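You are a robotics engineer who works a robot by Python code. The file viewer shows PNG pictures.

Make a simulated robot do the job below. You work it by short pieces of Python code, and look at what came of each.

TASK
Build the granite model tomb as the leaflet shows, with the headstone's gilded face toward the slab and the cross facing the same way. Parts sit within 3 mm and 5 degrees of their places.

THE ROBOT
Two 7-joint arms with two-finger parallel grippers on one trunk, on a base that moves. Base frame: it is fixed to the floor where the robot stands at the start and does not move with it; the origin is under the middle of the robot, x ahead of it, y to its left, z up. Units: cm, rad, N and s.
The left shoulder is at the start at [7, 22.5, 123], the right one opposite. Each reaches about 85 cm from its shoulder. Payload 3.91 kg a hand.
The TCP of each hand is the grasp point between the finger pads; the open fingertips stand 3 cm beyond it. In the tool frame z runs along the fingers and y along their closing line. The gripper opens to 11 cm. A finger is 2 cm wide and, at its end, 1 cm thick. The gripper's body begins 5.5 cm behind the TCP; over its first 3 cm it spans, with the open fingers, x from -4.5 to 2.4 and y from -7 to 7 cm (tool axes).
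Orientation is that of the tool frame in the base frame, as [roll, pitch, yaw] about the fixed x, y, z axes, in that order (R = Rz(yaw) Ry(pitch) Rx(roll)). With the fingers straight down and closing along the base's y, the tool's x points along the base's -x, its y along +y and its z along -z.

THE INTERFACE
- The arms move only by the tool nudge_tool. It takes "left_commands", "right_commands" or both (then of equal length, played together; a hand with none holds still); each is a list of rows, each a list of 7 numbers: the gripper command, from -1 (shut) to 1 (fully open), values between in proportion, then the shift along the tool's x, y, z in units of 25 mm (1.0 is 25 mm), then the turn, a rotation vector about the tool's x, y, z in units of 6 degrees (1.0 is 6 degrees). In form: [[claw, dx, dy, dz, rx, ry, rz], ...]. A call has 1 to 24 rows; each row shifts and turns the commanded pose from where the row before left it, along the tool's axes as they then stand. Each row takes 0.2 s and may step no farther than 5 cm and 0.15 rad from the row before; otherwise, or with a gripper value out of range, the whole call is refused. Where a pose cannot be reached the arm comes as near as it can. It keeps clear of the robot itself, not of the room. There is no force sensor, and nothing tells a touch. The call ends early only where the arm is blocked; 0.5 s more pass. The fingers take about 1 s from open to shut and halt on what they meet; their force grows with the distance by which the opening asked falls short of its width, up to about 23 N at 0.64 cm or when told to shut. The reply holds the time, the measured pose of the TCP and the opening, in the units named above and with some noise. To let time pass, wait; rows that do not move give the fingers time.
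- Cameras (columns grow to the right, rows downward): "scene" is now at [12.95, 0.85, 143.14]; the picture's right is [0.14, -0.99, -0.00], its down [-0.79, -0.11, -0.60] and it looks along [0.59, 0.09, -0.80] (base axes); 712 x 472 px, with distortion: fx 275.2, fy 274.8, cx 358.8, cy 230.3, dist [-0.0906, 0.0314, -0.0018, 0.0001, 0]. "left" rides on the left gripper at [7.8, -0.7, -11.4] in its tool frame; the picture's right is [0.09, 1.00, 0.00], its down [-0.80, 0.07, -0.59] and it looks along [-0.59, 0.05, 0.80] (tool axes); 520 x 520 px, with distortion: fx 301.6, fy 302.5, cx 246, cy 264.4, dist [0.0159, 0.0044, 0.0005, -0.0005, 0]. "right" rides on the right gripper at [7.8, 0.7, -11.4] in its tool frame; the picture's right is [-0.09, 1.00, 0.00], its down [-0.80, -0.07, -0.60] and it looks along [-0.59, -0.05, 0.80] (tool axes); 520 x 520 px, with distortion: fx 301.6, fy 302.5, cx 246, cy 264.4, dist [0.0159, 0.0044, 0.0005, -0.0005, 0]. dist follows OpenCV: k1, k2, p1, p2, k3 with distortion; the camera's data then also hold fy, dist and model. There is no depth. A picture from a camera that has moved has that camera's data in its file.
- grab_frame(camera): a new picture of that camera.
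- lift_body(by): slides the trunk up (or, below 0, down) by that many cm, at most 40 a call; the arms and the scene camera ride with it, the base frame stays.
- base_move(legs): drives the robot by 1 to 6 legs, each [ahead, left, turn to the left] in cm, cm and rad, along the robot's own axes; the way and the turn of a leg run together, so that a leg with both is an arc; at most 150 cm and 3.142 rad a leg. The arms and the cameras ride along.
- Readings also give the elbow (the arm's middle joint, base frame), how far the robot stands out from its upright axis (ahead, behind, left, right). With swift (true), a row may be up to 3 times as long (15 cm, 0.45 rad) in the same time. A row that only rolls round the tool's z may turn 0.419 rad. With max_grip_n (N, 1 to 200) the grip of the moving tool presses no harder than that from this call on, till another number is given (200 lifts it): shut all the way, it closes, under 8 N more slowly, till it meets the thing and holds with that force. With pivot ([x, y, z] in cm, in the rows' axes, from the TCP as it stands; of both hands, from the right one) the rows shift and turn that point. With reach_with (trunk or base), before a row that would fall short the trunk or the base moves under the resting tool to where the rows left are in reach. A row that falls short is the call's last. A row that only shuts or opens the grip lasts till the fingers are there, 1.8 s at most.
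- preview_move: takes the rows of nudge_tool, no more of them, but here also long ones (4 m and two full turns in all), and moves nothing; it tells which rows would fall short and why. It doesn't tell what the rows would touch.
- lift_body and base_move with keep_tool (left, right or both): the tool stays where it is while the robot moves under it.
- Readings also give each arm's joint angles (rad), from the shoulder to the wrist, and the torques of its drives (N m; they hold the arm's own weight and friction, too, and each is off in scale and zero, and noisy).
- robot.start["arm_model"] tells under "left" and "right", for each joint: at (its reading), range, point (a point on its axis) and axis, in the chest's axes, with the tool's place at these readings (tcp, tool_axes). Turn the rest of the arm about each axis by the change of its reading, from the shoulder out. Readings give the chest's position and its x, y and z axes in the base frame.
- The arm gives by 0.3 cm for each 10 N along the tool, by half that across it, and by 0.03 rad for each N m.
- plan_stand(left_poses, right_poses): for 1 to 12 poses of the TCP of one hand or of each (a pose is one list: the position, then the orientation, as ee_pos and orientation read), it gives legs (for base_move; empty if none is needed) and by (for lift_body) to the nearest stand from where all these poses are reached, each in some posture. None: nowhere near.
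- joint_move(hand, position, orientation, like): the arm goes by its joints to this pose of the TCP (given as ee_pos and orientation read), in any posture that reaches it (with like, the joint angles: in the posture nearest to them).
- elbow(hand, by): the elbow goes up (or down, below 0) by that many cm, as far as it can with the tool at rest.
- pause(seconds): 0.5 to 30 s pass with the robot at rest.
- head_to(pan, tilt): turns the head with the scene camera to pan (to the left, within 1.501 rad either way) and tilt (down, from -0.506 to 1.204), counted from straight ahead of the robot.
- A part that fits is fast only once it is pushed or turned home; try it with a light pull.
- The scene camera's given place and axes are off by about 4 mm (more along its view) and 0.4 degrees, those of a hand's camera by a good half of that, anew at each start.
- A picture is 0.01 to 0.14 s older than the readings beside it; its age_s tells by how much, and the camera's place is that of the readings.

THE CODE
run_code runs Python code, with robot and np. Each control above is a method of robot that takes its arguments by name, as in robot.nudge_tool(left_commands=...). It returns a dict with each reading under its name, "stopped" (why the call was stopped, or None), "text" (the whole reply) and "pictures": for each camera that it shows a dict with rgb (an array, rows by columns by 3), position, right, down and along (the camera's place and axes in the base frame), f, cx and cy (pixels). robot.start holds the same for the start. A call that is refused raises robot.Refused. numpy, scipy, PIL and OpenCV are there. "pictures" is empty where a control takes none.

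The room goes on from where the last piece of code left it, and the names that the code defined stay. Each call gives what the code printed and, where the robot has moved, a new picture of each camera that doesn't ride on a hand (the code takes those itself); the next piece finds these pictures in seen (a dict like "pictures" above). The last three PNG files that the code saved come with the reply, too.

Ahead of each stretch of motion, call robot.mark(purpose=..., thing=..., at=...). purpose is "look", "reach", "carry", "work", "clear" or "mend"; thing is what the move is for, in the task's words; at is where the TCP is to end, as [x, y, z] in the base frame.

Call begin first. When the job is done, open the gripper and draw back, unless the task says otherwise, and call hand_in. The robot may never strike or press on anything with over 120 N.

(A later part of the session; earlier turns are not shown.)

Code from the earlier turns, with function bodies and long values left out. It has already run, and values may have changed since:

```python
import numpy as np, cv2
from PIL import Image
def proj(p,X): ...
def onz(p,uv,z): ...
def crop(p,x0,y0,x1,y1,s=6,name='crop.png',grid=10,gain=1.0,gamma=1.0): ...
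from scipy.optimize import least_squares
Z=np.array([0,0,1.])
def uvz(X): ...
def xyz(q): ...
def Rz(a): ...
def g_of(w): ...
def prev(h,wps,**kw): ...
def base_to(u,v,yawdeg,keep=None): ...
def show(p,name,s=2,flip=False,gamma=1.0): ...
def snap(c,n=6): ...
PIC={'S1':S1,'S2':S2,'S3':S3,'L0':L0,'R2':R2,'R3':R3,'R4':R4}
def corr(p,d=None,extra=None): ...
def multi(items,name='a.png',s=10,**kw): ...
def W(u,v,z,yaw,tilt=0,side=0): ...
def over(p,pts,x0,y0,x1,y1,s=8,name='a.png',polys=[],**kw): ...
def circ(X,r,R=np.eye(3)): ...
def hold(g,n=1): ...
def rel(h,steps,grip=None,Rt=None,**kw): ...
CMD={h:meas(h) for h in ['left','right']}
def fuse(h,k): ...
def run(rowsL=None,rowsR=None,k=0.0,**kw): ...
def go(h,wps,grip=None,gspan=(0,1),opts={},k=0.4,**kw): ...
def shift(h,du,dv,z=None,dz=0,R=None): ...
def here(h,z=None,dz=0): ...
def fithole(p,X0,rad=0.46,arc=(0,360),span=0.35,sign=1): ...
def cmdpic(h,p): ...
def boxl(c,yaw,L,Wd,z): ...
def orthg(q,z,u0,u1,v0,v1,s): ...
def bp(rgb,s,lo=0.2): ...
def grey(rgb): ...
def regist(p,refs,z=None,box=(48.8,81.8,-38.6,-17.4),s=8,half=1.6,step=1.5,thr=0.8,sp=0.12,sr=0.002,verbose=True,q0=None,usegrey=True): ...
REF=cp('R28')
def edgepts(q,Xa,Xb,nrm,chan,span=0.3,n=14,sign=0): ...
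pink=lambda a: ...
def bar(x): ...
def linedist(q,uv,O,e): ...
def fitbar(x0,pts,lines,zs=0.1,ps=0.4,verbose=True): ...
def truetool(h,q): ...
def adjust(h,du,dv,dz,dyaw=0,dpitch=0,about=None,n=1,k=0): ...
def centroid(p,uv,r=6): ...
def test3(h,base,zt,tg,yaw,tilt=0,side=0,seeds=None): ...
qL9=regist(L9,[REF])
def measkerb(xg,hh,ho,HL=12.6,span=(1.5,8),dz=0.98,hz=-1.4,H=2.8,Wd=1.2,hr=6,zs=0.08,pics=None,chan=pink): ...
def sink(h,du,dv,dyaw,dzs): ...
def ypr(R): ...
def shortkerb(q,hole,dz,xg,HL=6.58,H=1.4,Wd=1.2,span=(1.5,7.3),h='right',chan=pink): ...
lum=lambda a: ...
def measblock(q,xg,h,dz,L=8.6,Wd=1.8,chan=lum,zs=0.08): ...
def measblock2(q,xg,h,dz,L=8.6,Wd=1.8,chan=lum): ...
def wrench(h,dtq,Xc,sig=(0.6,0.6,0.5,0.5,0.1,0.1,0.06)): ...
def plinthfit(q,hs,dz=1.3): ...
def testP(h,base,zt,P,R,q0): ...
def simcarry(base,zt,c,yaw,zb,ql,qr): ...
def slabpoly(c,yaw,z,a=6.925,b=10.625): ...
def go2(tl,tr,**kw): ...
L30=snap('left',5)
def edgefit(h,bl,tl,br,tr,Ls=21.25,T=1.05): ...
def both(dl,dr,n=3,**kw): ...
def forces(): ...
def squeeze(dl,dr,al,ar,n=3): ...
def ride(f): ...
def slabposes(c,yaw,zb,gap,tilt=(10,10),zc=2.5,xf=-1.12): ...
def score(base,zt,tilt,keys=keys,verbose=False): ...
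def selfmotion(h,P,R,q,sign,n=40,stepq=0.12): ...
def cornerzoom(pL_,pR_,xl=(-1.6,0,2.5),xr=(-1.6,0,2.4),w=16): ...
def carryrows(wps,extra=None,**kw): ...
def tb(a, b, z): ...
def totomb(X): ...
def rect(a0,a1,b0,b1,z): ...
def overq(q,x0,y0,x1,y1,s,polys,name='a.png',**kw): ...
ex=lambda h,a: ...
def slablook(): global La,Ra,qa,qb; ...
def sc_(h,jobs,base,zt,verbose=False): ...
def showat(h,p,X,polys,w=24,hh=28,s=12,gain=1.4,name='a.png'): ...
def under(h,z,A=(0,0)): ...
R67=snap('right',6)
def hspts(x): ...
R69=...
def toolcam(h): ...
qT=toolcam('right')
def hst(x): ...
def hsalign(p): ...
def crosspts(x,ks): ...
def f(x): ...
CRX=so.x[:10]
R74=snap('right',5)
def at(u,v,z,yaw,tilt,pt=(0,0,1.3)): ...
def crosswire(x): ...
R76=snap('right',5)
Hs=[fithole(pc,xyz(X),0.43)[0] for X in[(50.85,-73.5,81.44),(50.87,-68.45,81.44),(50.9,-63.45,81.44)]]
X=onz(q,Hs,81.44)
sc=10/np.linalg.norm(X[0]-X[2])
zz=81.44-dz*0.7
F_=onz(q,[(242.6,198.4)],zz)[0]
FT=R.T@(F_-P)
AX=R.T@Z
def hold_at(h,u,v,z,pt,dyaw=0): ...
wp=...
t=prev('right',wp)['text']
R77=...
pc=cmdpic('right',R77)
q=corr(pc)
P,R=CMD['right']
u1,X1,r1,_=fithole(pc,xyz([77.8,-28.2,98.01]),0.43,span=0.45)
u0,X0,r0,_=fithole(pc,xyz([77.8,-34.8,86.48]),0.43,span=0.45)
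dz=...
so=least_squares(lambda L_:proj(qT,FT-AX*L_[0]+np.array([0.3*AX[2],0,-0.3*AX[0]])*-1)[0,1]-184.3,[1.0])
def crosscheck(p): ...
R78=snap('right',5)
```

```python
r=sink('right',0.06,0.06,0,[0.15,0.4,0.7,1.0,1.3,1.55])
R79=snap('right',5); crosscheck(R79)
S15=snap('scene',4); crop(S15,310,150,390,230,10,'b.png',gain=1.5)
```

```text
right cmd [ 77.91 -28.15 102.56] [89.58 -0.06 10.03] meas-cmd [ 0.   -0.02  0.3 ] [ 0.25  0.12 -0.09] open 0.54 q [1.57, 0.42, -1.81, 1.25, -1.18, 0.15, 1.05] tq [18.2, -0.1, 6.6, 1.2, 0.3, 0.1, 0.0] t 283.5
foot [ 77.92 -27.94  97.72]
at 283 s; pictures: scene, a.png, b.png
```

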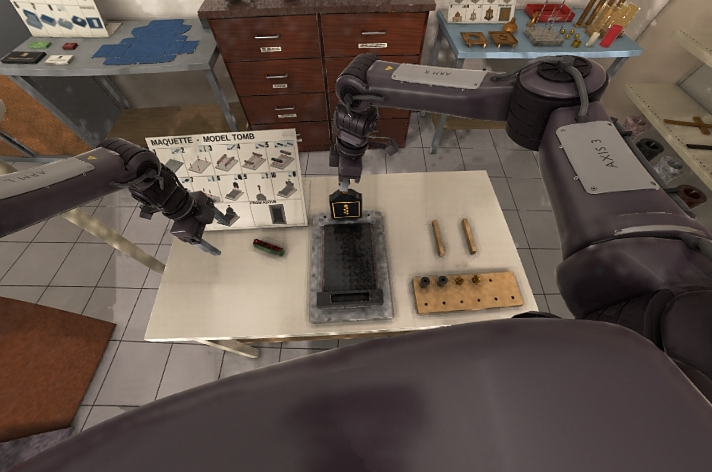

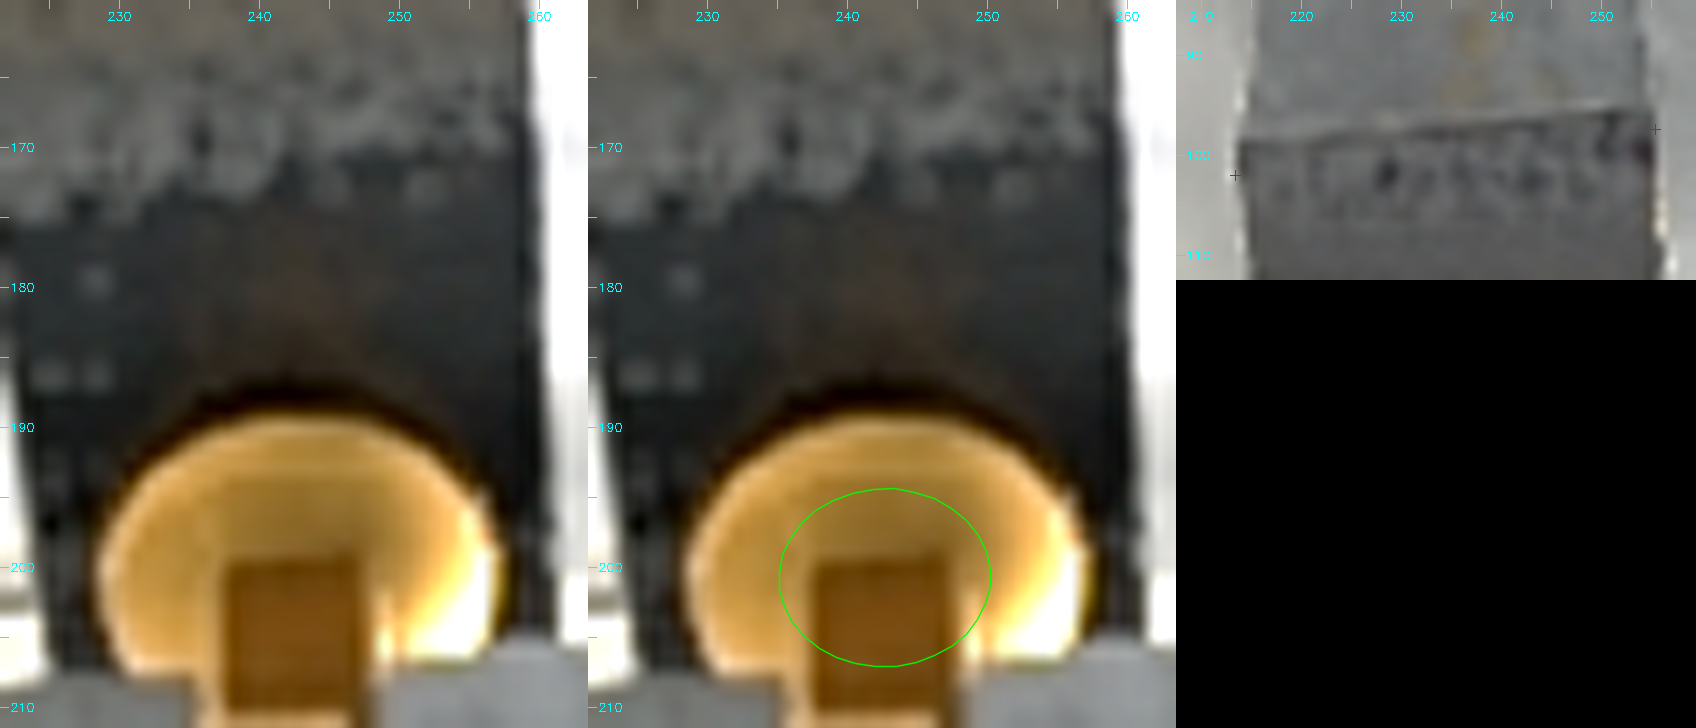

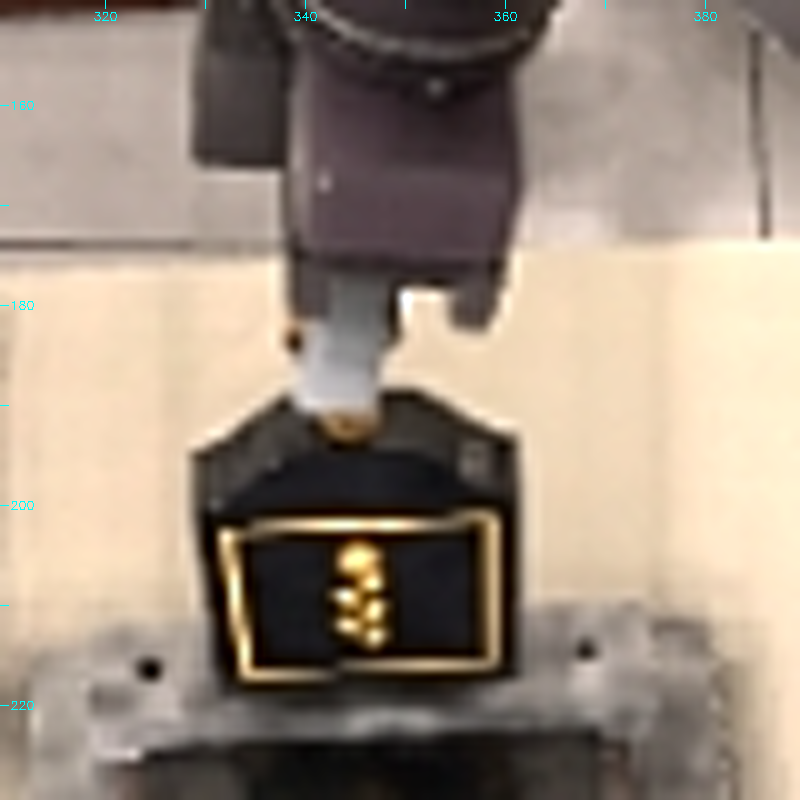

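```python
JR=[(56.43,-53.9,85.7,90,20),(77.85,-35.2,90.7,90,20),(77.85,-35.2,98,90,20),(56.4,-64,87,90,20)]
JL=[(56.45,-48,85.7,-90,20),(78,-21,90.7,-90,20),(78,-21,98,-90,20),(56.4,-58,86.5,-90,20),(56.4,-58,91,-90,20),(56.1,-58,86.5,-60,20),(70.5,-3.7,85,-114,0),(52.7,-28,88,-90,0)]
for b,zt in[((19.3,-38,6),136.5),((19.3,-40,8),136.5),((19.3,-36,2),136.5),((19.3,-38,3),136.5),((19.3,-41,5),136.5),((19.3,-43,8),136.5),((19.3,-40,2),136.5)]:
    print(b,zt,sc_('right',JR,b,zt),sc_('left',JL,b,zt))
def vasewire(c,z0=81.44): return [circ(xyz([*c,z0+3.39]),1.2),circ(xyz([*c,z0]),1.0),circ(xyz([*c,z0+3.39]),0.43)]
a=over(R67,[],370,70,450,135,8,'a.png',polys=vasewire((56.48,-48.48)),gain=1.3); b=over(L30,[],400,55,520,160,6,'a.png',polys=vasewire((56.43,-53.5)),gain=1.5)
Image.fromarray(np.hstack([np.pad(a,((0,b.shape[0]-a.shape[0]),(0,0),(0,0))),b])).save('a.png')
multi([(R69,490,308,30,24),(R74,243,238,24,24),(R74,280,192,24,24)],'b.png',s=10,gain=1.7)
```

```text
(19.3, -38, 6) 136.5 [0.7, 0.54, 0.48, 0.72] [0.45, 0.49, 0.44, 0.12, 0.15, 0.17, 0.45, 0.36]
(19.3, -40, 8) 136.5 [0.68, 0.54, 0.49, 0.68] [0.47, 0.51, 0.43, 0.15, 0.17, 0.2, 0.44, 0.37]
(19.3, -36, 2) 136.5 [0.73, 0.51, 0.47, 0.72] [0.47, 0.5, 0.45, 0.13, 0.16, 0.17, 0.46, 0.36]
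(19.3, -38, 3) 136.5 [0.74, 0.49, 0.47, 0.74] [0.51, 0.49, 0.44, 0.18, 0.21, 0.22, 0.46, 0.37]
(19.3, -41, 5) 136.5 [0.72, 0.46, 0.48, 0.7] [0.57, 0.49, 0.43, 0.25, 0.27, 0.29, 0.46, 0.37]
(19.3, -43, 8) 136.5 [0.69, 0.5, 0.48, 0.66] [0.57, 0.52, 0.42, 0.26, 0.27, 0.3, 0.45, 0.37]
(19.3, -40, 2) 136.5 [0.72, 0.38, 0.47, 0.72] [0.6, 0.49, 0.44, 0.28, 0.3, 0.31, 0.47, 0.37]
at 283 s; pictures: a.png, b.png
```

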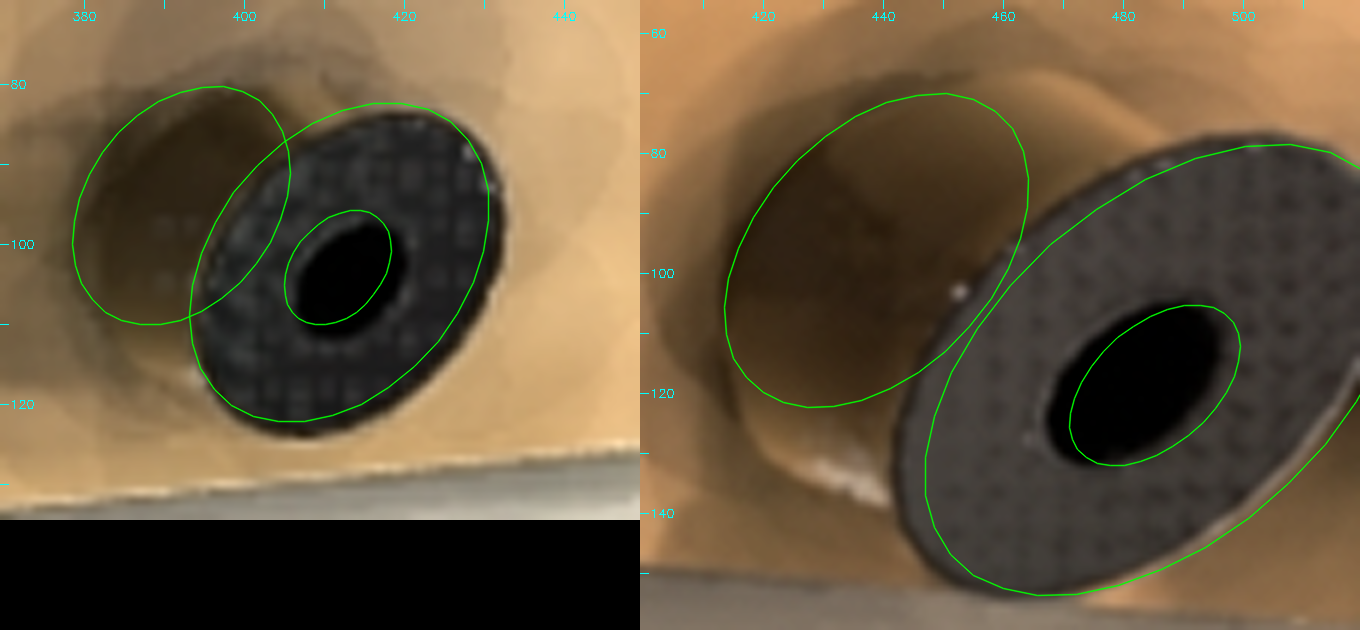

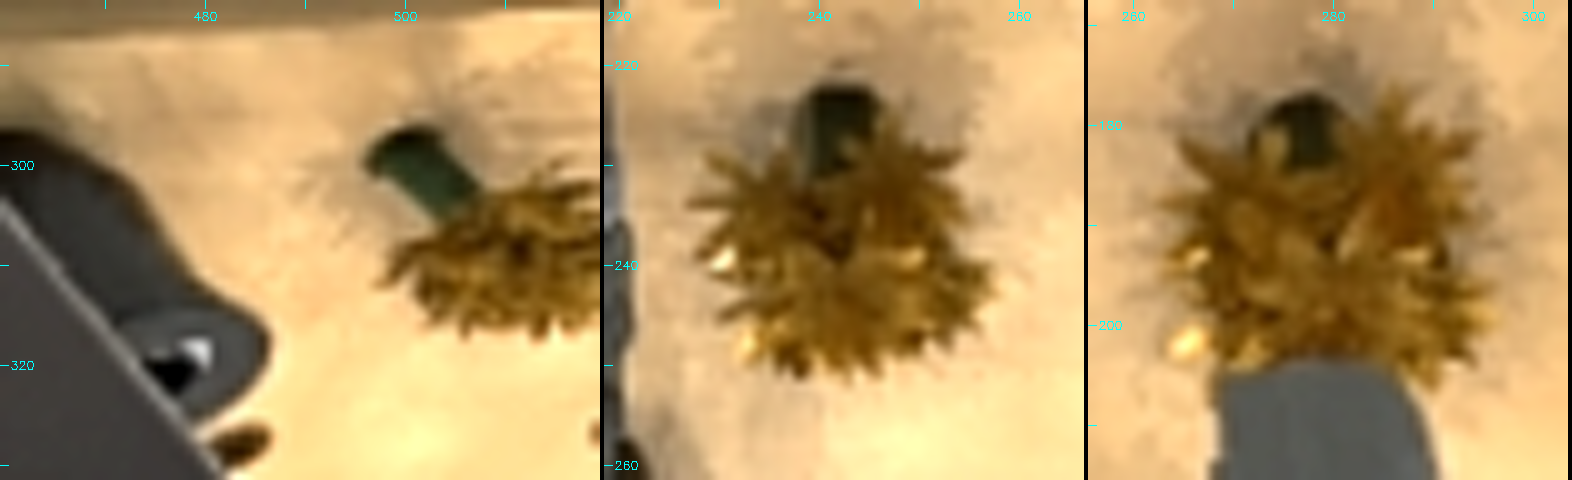

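```python
robot.mark(purpose='clear',thing='cross',at=xyz([77,-35,105]).round(1).tolist())
r=rel('right',[(0,0,0.2),(0,0,0.05),(0,0,0)],grip=g_of(2.6))
r=go('right',[shift('right',0,-2.5,dz=2.5),W(76.5,-35,105.5,92,15)],grip=g_of(4.0),vmax=3,blend=1.5)
R80=snap('right',6); PIC['R80']=R80; show(R80,'b.png',gamma=0.8)
robot.mark(purpose='reach',thing='right vase',at=xyz([56.4,-54,85.7]).round(1).tolist())
r=ride(lambda: base_to(19.3,-41,6))
for h in('left','right'): fuse(h,0.7)
S16=snap('scene',5); PIC['S16']=S16
c=proj(corr(S16),xyz([77.9,-28,95]))[0]; multi([(S16,c[0],c[1],40,40)],'a.png',s=11,gain=1.4)
```

```text
right cmd [ 77.91 -28.15 102.81] [89.58 -0.06 10.03] meas-cmd [-0.03  0.03 -0.03] [-0.29  0.22 -0.18] open 2.64 q [1.56, 0.43, -1.81, 1.26, -1.18, 0.15, 1.06] tq [20.3, -0.2, 7.6, 1.0, 0.3, 0.1, 0.0] t 284.1
right cmd [ 76.5 -35.  105.5] [92.   -0.52 14.99] meas-cmd [-0.04 -0.22  0.1 ] [-0.14 -0.01  0.04] open 4.03 q [1.59, 0.72, -1.76, 1.5, -1.18, 0.18, 0.96] tq [18.8, -0.5, 8.0, 0.7, 0.3, 0.2, 0.1] t 285.4
base [ 19.1 -40.4   0. ] 6.0 None t 287.2
left cmd [ 70.82 -10.59  96.64] [-99.78  -2.17 -13.31] meas-cmd [0.02 0.18 0.13] [0.11 0.01 0.15] open 8.02 q [1.59, 0.68, -2.09, 1.27, -0.99, 0.37, 0.38] tq [18.6, -0.4, 6.0, -1.9, 0.0, 0.4, 0.1] t 287.2
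right cmd [ 75.49 -51.56 105.41] [86.96  0.77 14.99] meas-cmd [-0.01  0.03  0.12] [-0.03  0.02  0.01] open 4.03 q [1.59, 0.72, -1.76, 1.5, -1.18, 0.18, 0.96] tq [18.5, -0.8, 8.1, 0.8, 0.5, 0.2, -0.1] t 287.2
None
at 287 s; pictures: scene, b.png, a.png
```

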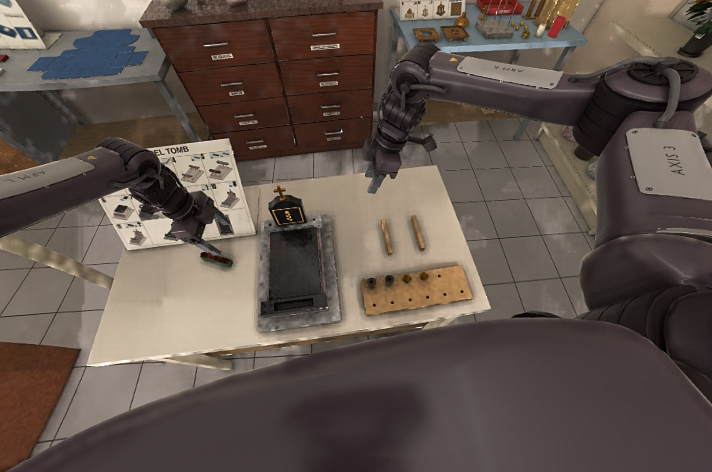

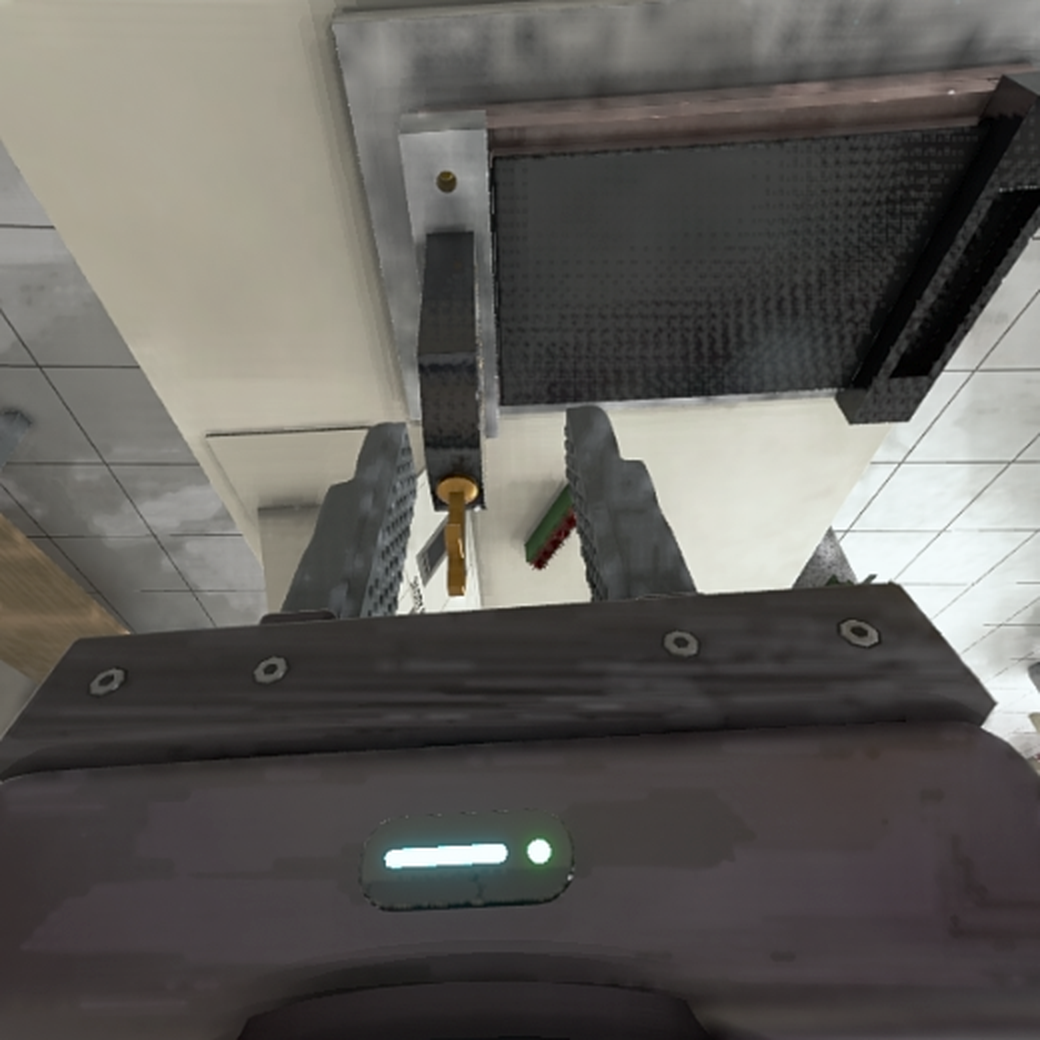

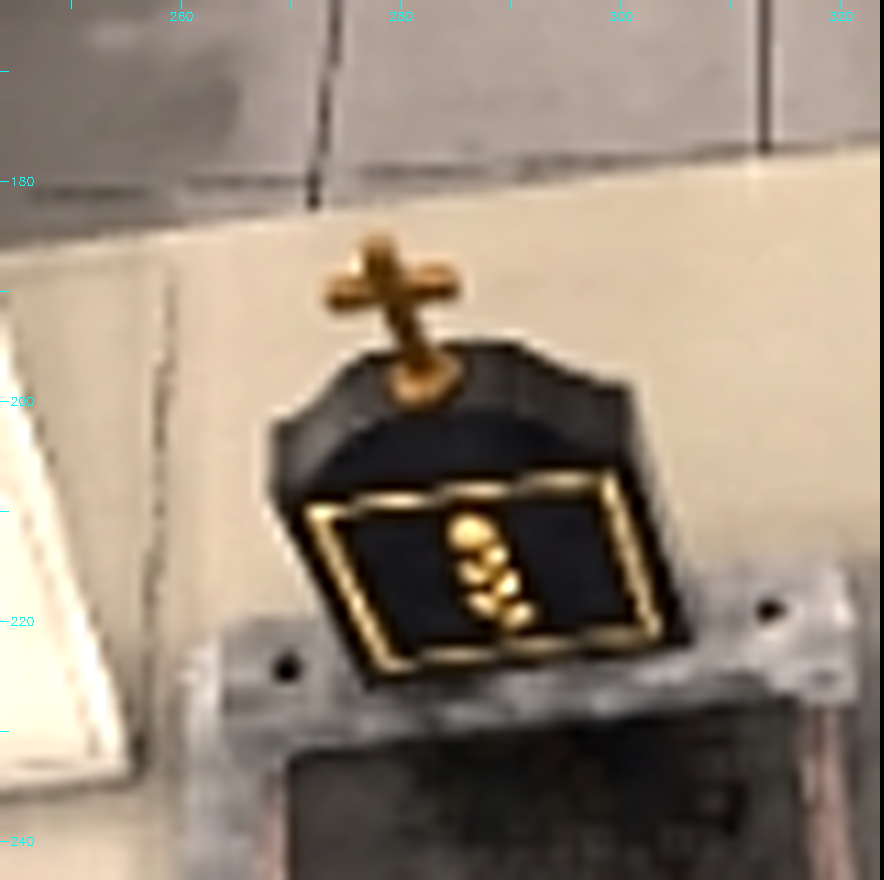

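```python
PV=(0,0,1.5)
r=go('right',[at(60,-53.45,93,89.5,20,PV),at(56.43,-53.45,90,89.5,20,PV),at(56.43,-53.45,87.4,89.5,20,PV)],blend=2)
R81=snap('right',5); PIC['R81']=R81
showat('right',R81,xyz([56.43,-53.45,83.3]),vasewire((56.43,-53.45)),w=30,hh=40,s=11,gain=1.6)
x=CRX.copy(); x[:3]=[77.87,-28.04,np.radians(-0.6)]; x[6:]+=98.0-81.44
q80=regist(R80,[REF,qL9],box=(55,81.8,-39.5,-34.5),half=0.9,step=0.8)
a=overq(q80,205,230,255,305,10,crosswire(x)[:3]+[circ(xyz([77.87,-28.04,98.0]),0.8)],gain=1.3,name='b.png'); Image.fromarray(np.hstack([crop(R80,205,230,255,305,10,'b.png',gain=1.3),a])).save('b.png')
```

```text
right cmd [ 56.43 -53.96  88.81] [89.5   0.17 20.  ] meas-cmd [-0.13  0.34  0.14] [-0.31  0.09 -0.22] open 4.03 q [1.16, 1.03, -1.91, 1.93, -0.69, -0.21, 0.83] tq [11.6, 2.5, 6.0, 4.2, 0.6, 0.1, 0.0] t 289.5
right n 9 med px 0.85 moved [-0.07  0.01  0.1 ] [-0.02 -0.03  0.13]
at 289 s; pictures: scene, a.png, b.png
```

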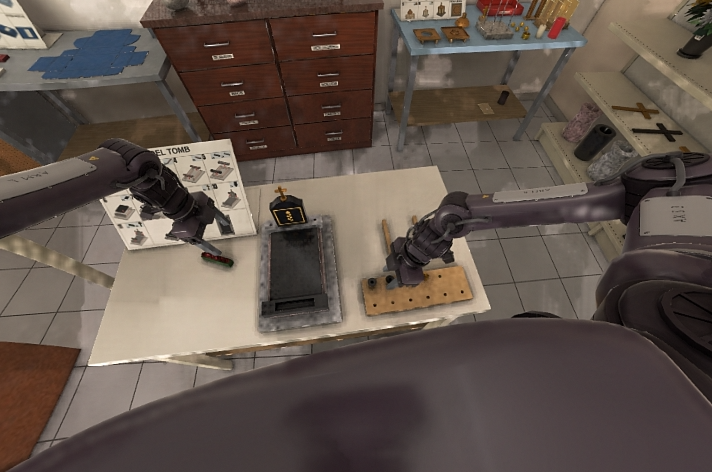

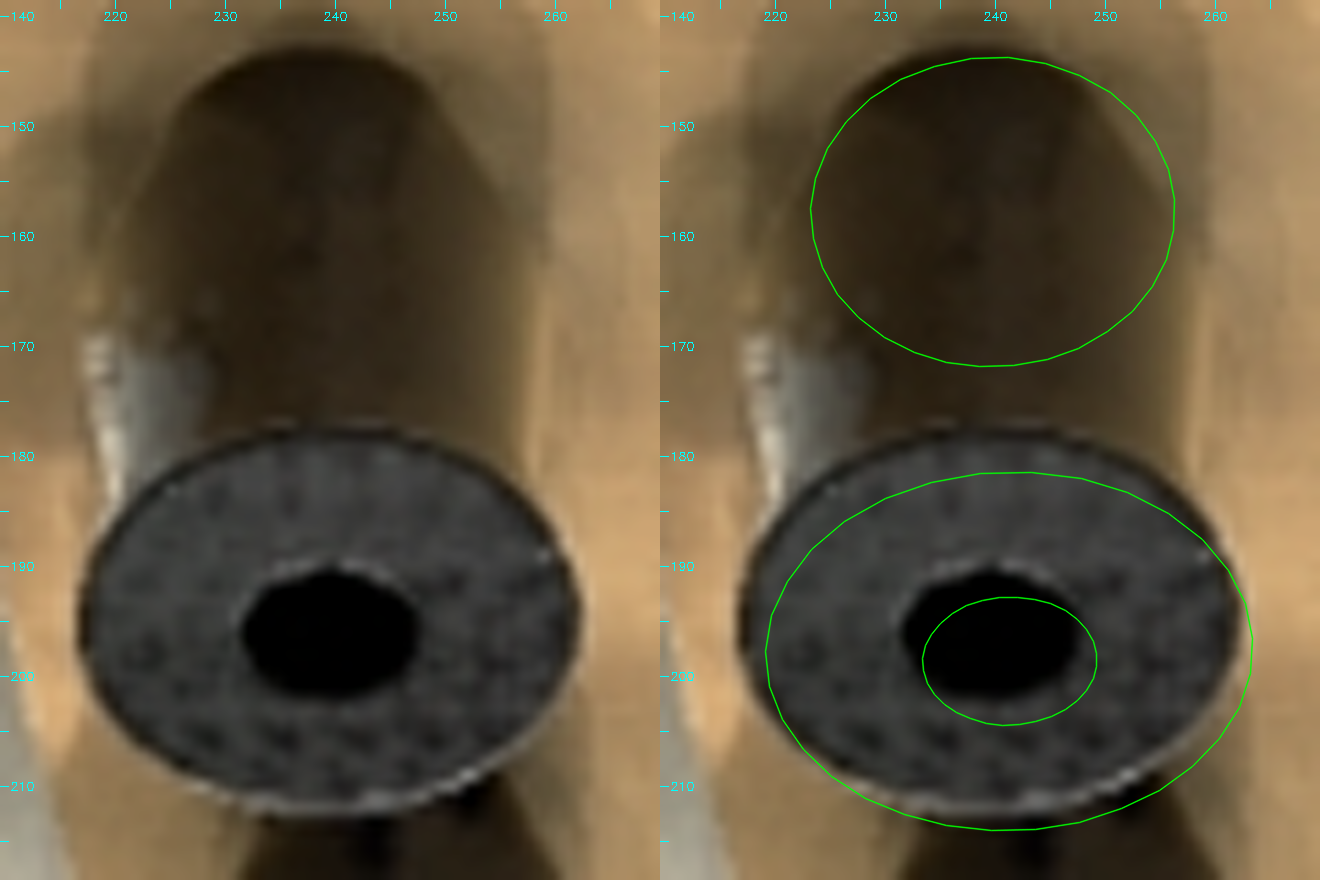

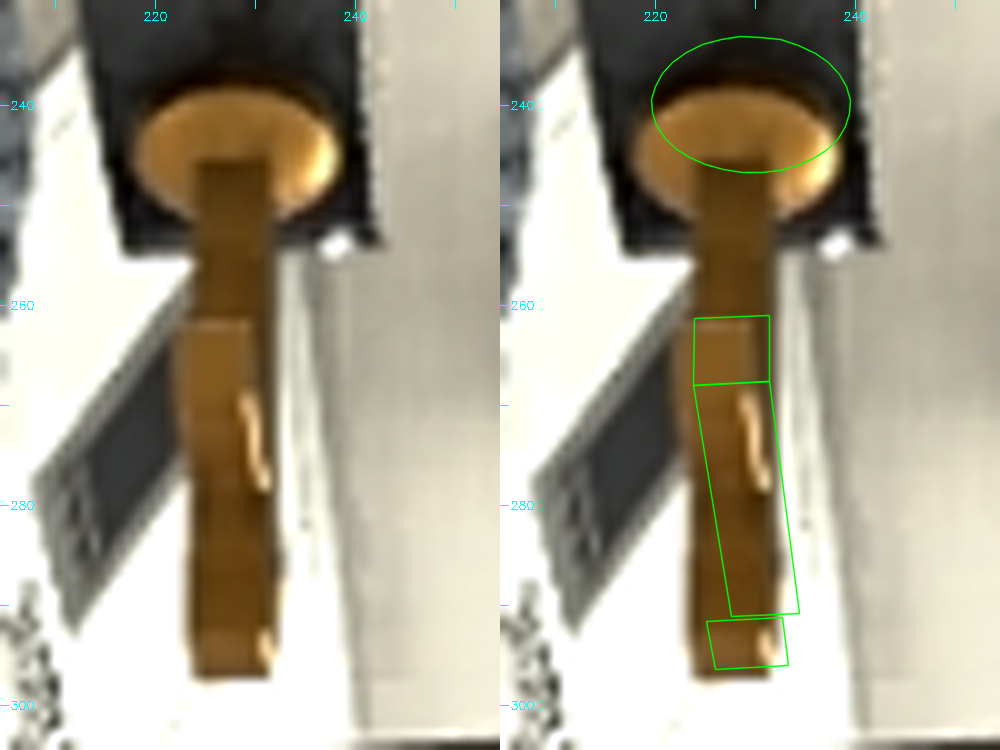

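```python
def centre_on(h,p,px,z,pt):
    pc=cmdpic(h,p); X=onz(corr(pc),[px],z)[0]; P,R=CMD[h]; return uvz(X-(P+R@np.array(pt,float)))
def holderdz(h,p,vs=(-48.44,-53.43,-58.44,-63.42,-68.42)):
    pc=cmdpic(h,p); q=corr(pc); out=[]
    for v_ in vs:
        X=xyz([50.95+(v_+48.44)*0.005,v_,81.44]); px=proj(q,X)[0]
        if 10<px[0]<510 and 10<px[1]<280:
            uv,Xf,rr_,s_=fithole(pc,X,0.43,span=0.5); print(v_,uv.round(1),uvz(Xf).round(2),round(rr_,2),round(s_,2))
            if s_>0.45: out.append((v_,Xf))
    if len(out)<2: return 0.0
    sc=abs(out[0][0]-out[-1][0])/np.linalg.norm(out[0][1]-out[-1][1]); dz=(q['position'][2]-81.44)*(sc-1); print('hand higher than thought by',round(dz,2)); return dz
d=centre_on('right',R81,(239.6,195.8),84.8,PV); print(d)
r=go('right',[shift('right',d[0],d[1],dz=-1.2),shift('right',d[0],d[1],dz=-3.45)],grip=g_of(3.4),vmax=1.5,acc=0.7,k=0,blend=0.5)
r=run(rowsR=hold(-1))
R82=snap('right',5); PIC['R82']=R82; dzh=holderdz('right',R82)
showat('right',R82,xyz([56.43,-53.45,83.3]),vasewire((56.5,-53.6)),w=34,hh=48,s=9,gain=1.9); show(R82,'b.png')
```

```text
[ 0.1190313  -0.32554929 -2.65614339]
right cmd [ 56.49 -54.15  85.42] [89.38  0.21 19.91] meas-cmd [-0.02  0.14 -0.11] [-0.08  0.24 -0.1 ] open 3.45 q [1.12, 0.98, -1.96, 1.83, -0.6, -0.19, 0.78] tq [12.3, 2.2, 6.0, 4.0, 0.4, 0.3, 0.1] t 291.4
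right cmd [ 56.49 -54.15  85.42] [89.38  0.21 19.91] meas-cmd [ 0.    0.21 -0.06] [ 0.35 -0.1   0.26] open 2.4 q [1.12, 0.98, -1.96, 1.83, -0.6, -0.18, 0.77] tq [12.5, 2.5, 6.0, 2.8, 0.4, 0.0, 0.1] t 291.9
-48.44 [331.8 248.6] [ 50.94 -48.49  81.44] 0.41 0.92
-53.43 [346.6 193.8] [ 50.88 -53.47  81.44] 0.45 1.01
-58.44 [372.3 100.3] [ 50.8  -58.47  81.44] 0.45 1.1
hand higher than thought by 0.02
at 292 s; pictures: scene, a.png, b.png
```

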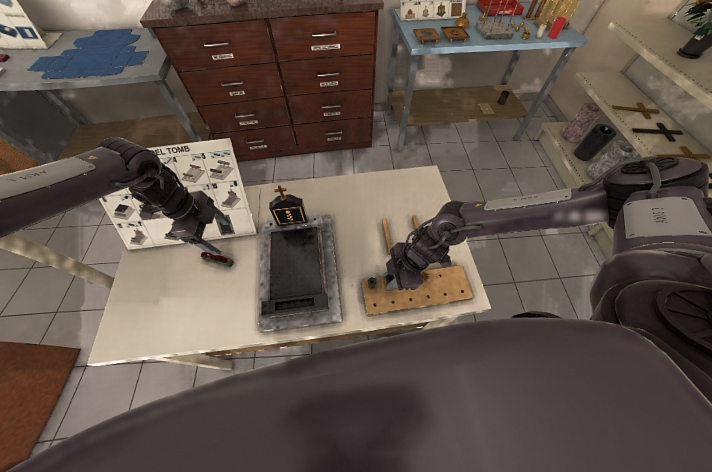

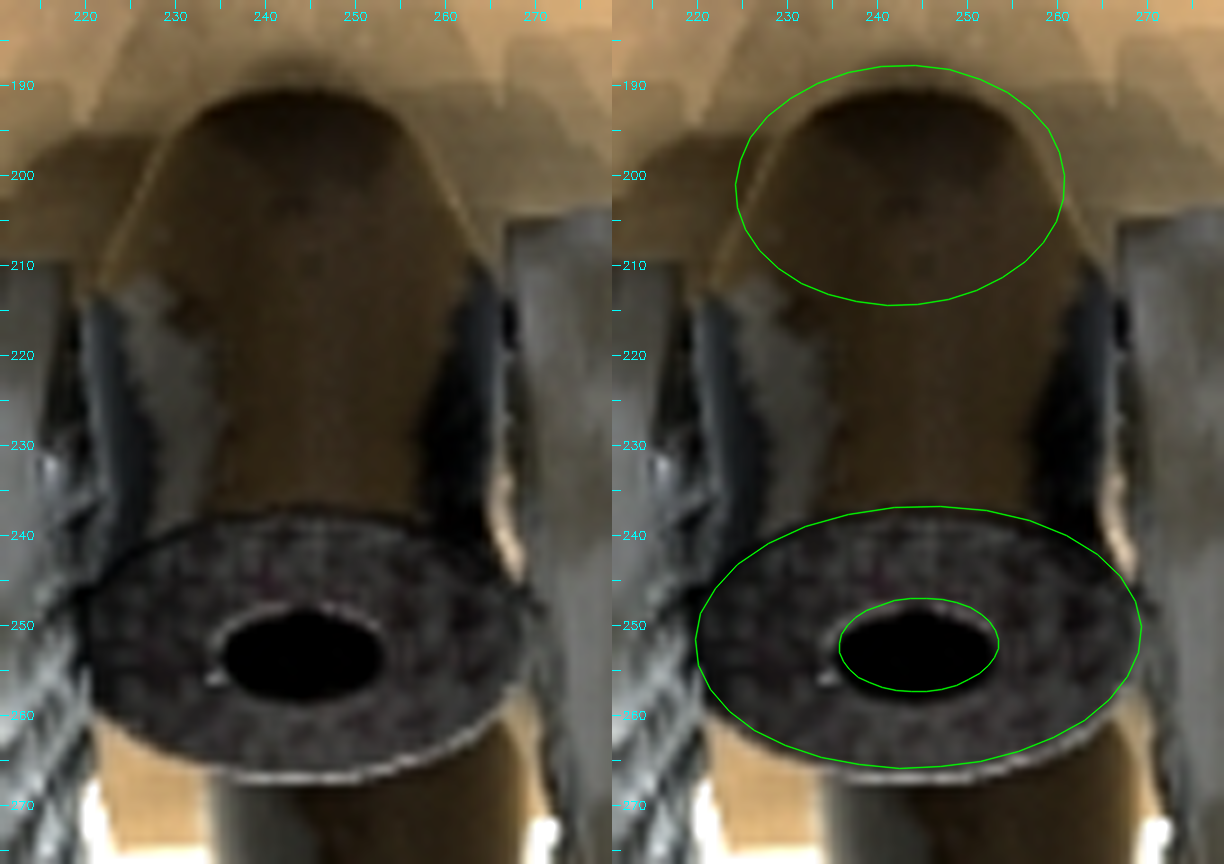

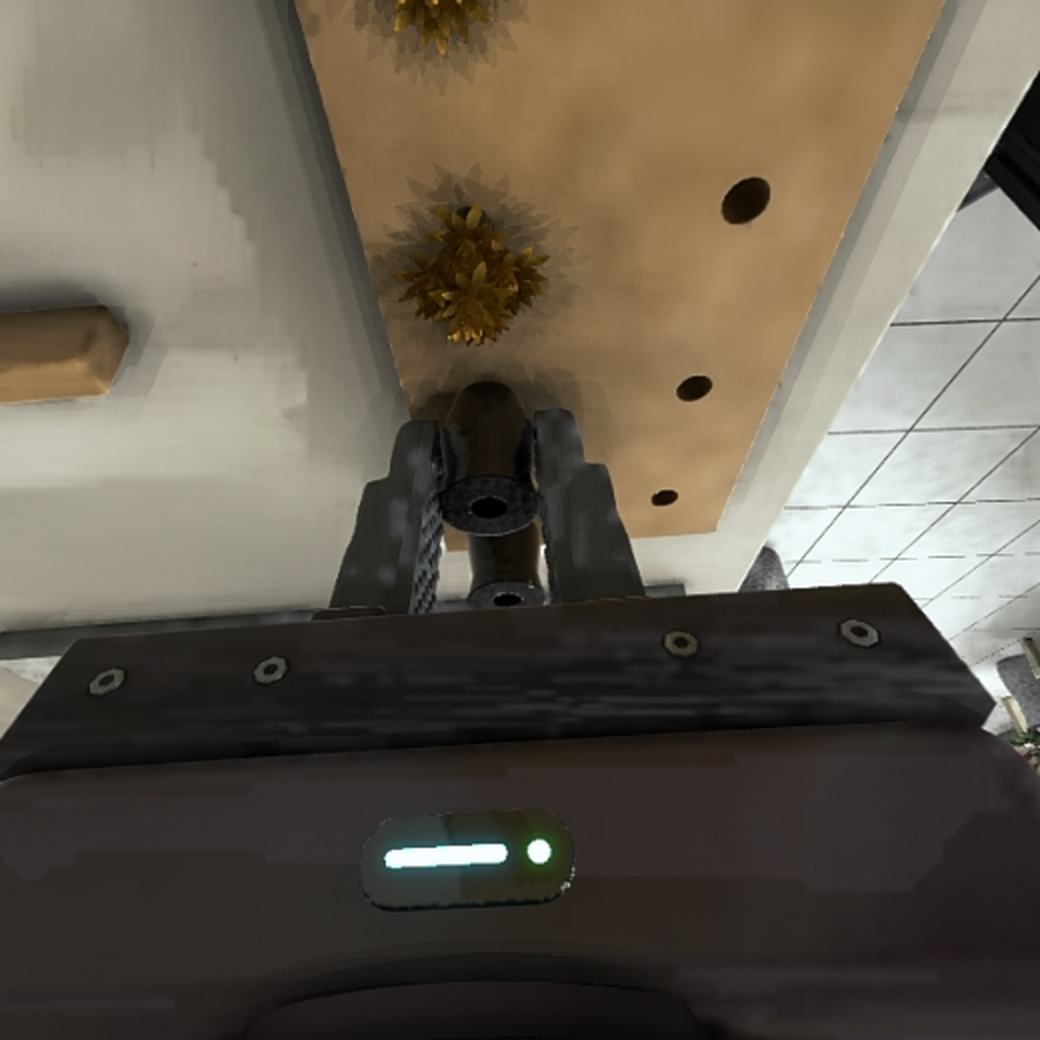

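```python
pc=cmdpic('right',R82); q=corr(pc); P,R=CMD['right']
T_=onz(q,[(244.3,253.3)],84.83)[0]; F_=T_-Z*3.39; FT=R.T@(F_-P); AX=R.T@Z; print(FT.round(2),uvz(F_).round(2))
print('foot radius',uvz(F_-onz(q,[(243,190.4)],81.44)[0]).round(2))
robot.mark(purpose='carry',thing='right vase',at=xyz([77.8,-35.2,90.5]).round(1).tolist())
wp=[here('right',dz=4.5),hold_at('right',62,-50,88.5,FT),hold_at('right',77,-39,90.3,FT),hold_at('right',77.8,-34.66,90.0,FT),hold_at('right',77.8,-34.66,89.0,FT)]
t=prev('right',wp)['text']
if 'every row' in t:
    r=go('right',wp,acc=1.1,vmax=3.5)
    R83=snap('right',6); PIC['R83']=R83; show(R83,'b.png',gamma=0.8); crop(R83,195,130,295,280,6,'a.png',gain=1.5,gamma=0.8)
```

```text
[ 0.75 -0.02  3.96] [ 56.52 -53.51  81.44]
foot radius [0.13 0.9  0.  ]
11 every row is in reach
right cmd [ 77.77 -35.3   92.98] [89.38  0.21 19.91] meas-cmd [0.04 0.1  0.1 ] [0.27 0.01 0.04] open 2.39 q [1.33, 0.19, -1.8, 0.92, -0.93, 0.19, 0.89] tq [21.0, -0.2, 6.6, 1.3, 0.6, 0.2, 0.1] t 295.7
at 296 s; pictures: scene, b.png, a.png
```

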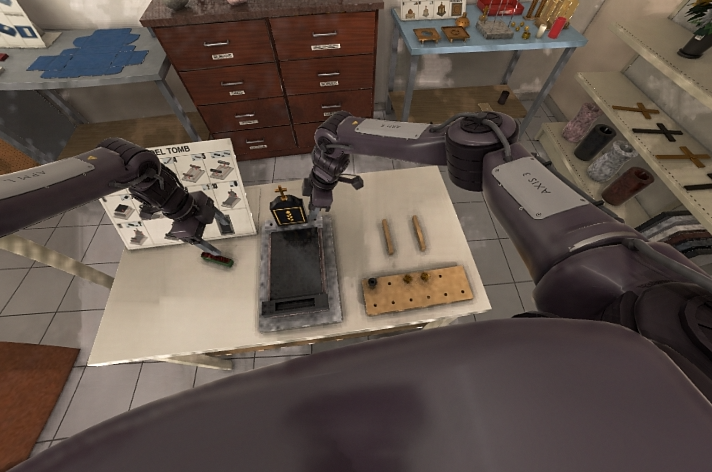

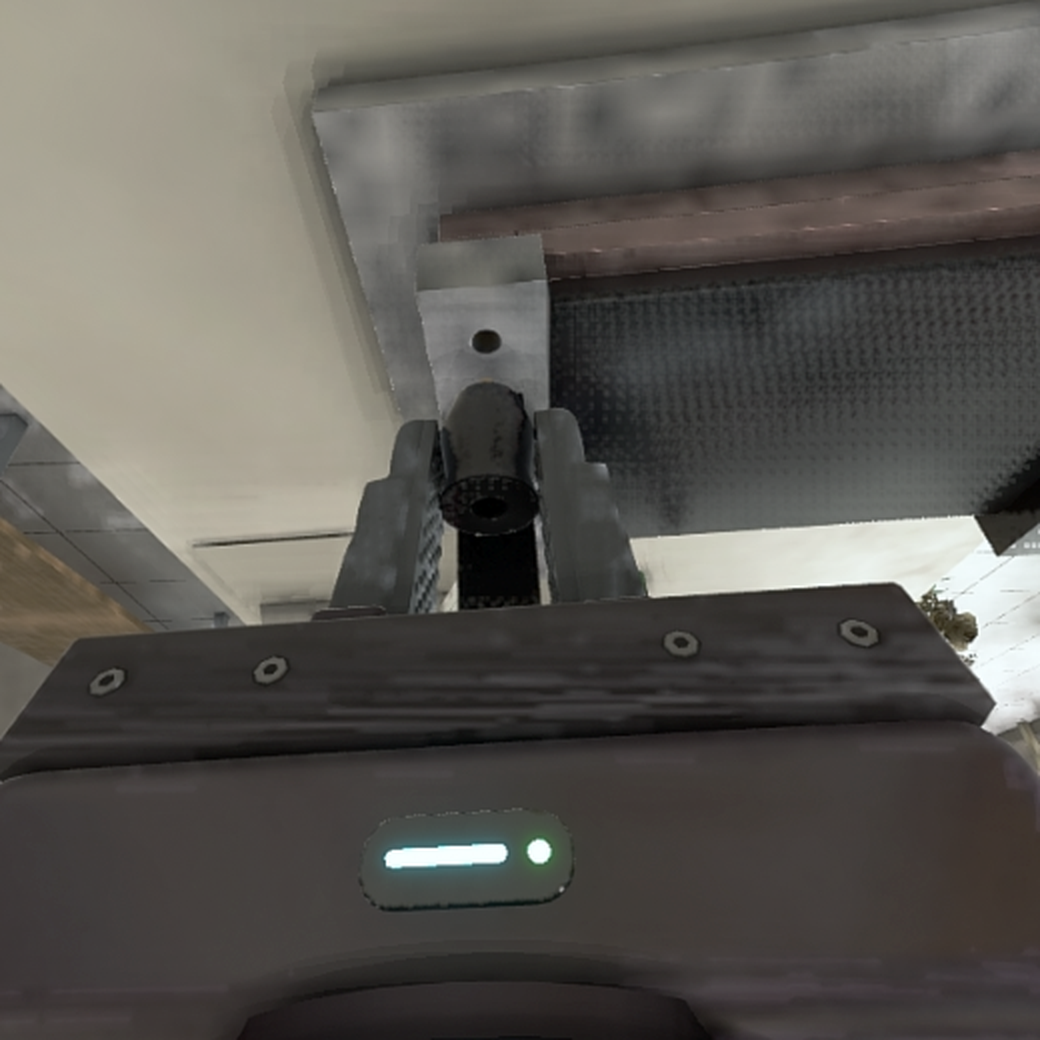

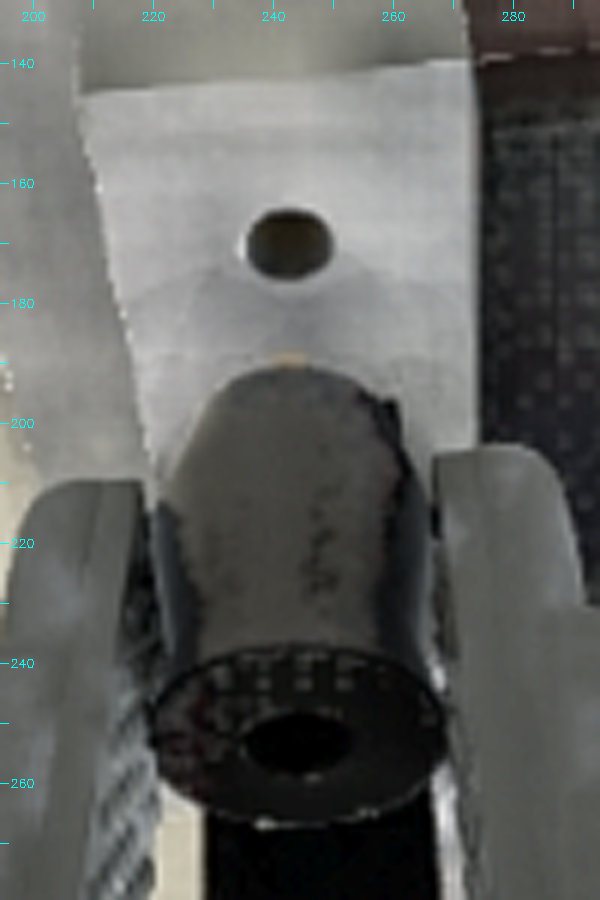

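```python
def pegoff(h,p,X0,FT,box,zt=86.48,hole=True,ref=None):
    q=regist(p,[REF,qL9],box=box,half=0.9,step=0.7); P,R=truetool(h,q); F_=P+R@FT
    print('true foot',uvz(F_).round(2),'cmd foot',uvz(CMD[h][0]+CMD[h][1]@FT).round(2),'axis',uvz(R@AX).round(3))
    if hole:
        uv,X,rr_,s_=fithole(cmdpic(h,p),xyz([*X0,zt]),0.43,span=0.45); Xq=onz(q,[uv],zt)[0]
        print('hole px',uv.round(1),'by regist',uvz(Xq).round(2),'shift',uvz(Xq-F_).round(2),'| by cmd',uvz(X-CMD[h][0]-CMD[h][1]@FT).round(2)); return q,Xq
    print('shift to ref',uvz(ref-F_).round(2)); return q,ref
q83,XH=pegoff('right',R83,(77.8,-34.7),FT,(60,81.8,-39.5,-34.5))
ex_=np.array([AX[2],0,-AX[0]])*-1
so=least_squares(lambda L_:proj(qT,FT-AX*L_[0]+0.3*ex_)[0,1]-188.3,[1.0]); print('peg length',so.x,proj(qT,FT-AX*so.x[0]+0.3*ex_))
```

```text
right n 79 med px 1.08 moved [ 0.01 -0.05  0.05] [-0.01 -0.13  0.02]
true foot [ 77.88 -34.67  89.09] cmd foot [ 77.82 -34.62  89.04] axis [-0.002 -0.001  1.   ]
hole px [242.8 170.4] by regist [ 77.77 -34.71  86.48] shift [-0.1  -0.04 -2.61] | by cmd [-0.11 -0.08 -2.56]
peg length [0.82215112] [[241.4103089 188.3      ]]
at 296 s; pictures: none, as the robot has not moved
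```

```python
FT=FT+np.array([0,0.07,0])
r=adjust('right',-0.03,-0.05,-1.4,n=3)
R84=snap('right',5); q84,_=pegoff('right',R84,None,FT,(60,81.8,-39.5,-34.5),hole=False,ref=XH)
def pegshow(h,p,q,FT,zt,name='a.png',gain=1.5):
    P,R=truetool(h,q); F_=P+R@FT; c=proj(q,np.r_[F_[:2],zt])[0].astype(int)
    a=overq(q,c[0]-18,c[1]-16,c[0]+18,c[1]+18,16,[circ(np.r_[F_[:2],zt],0.43)],gain=gain,grid=5,name=name); b=crop(p,c[0]-18,c[1]-16,c[0]+18,c[1]+18,16,name,gain=gain,grid=5)
    Image.fromarray(np.hstack([b,a])).save(name)
pegshow('right',R84,q84,FT,86.48)
```

```text
right cmd [ 77.76 -35.31  91.62] [89.49  0.21 19.92] meas-cmd [0.   0.15 0.04] [ 0.24 -0.1  -0.01] open 2.39 q [1.3, 0.17, -1.81, 0.88, -0.91, 0.2, 0.87] tq [21.2, -0.9, 6.2, 1.6, 0.6, 0.2, 0.1] t 296.7
right n 72 med px 1.09 moved [-0.09 -0.   -0.05] [-0.01 -0.32  0.  ]
true foot [ 77.72 -34.55  87.62] cmd foot [ 77.72 -34.67  87.64] axis [-0.003  0.001  1.   ]
shift to ref [ 0.06 -0.16 -1.14]
at 297 s; pictures: scene, a.png
```

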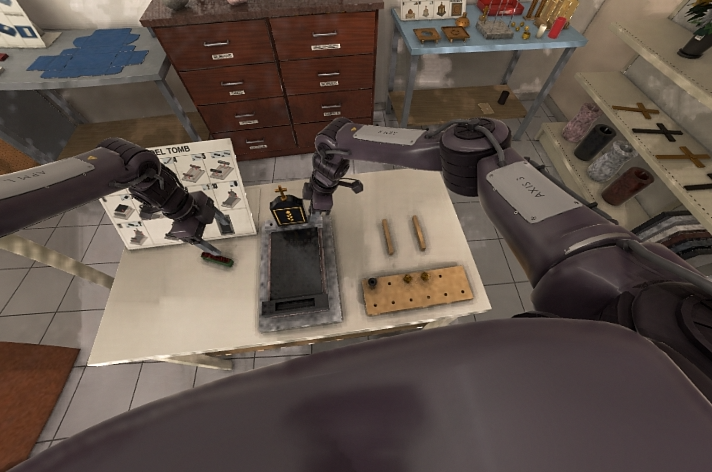

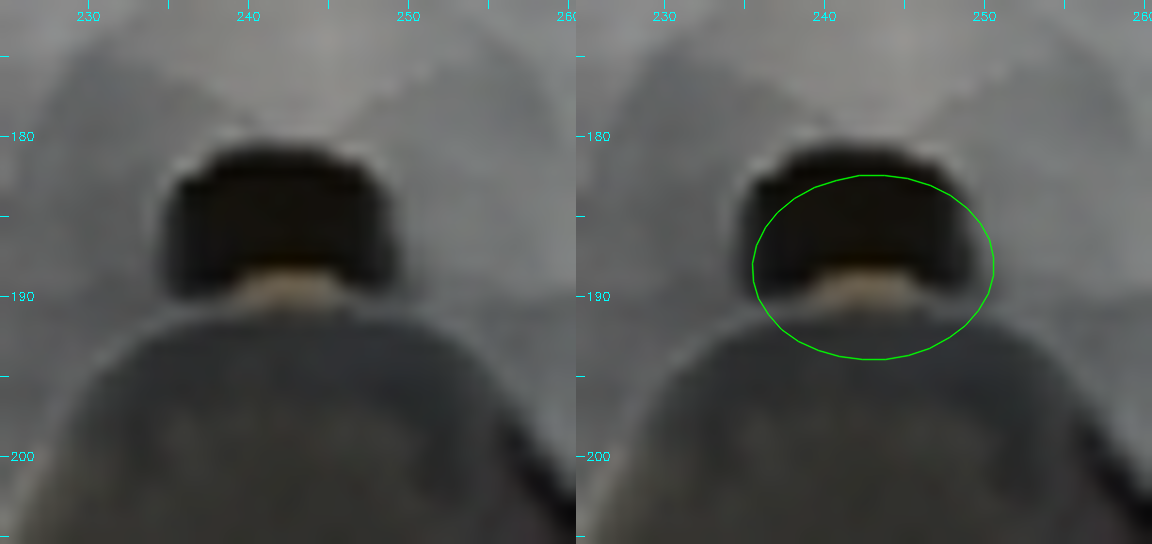

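```python
r=sink('right',0.04,-0.12,0,[0.1,0.35,0.6,0.9,1.15,1.4])
R85=snap('right',5); q85,_=pegoff('right',R85,None,FT,(60,81.8,-39.5,-34.5),hole=False,ref=XH)
multi([(R82,243,225,34,50),(R85,243,225,34,50)],'a.png',s=9,gain=1.8)
```

```text
right cmd [ 77.8  -35.43  90.22] [89.49  0.21 19.92] meas-cmd [-0.09  0.24  0.1 ] [0.22 0.05 0.26] open 2.39 q [1.28, 0.15, -1.82, 0.84, -0.89, 0.2, 0.85] tq [19.2, -0.6, 4.8, 0.7, 0.1, 0.0, -0.0] t 298.2
right n 71 med px 0.99 moved [-0.01 -0.07  0.06] [-0.01 -0.04 -0.09]
true foot [ 77.73 -34.61  86.41] cmd foot [ 77.76 -34.79  86.24] axis [-0.003 -0.004  1.   ]
shift to ref [ 0.05 -0.09  0.07]
at 298 s; pictures: scene, a.png
```

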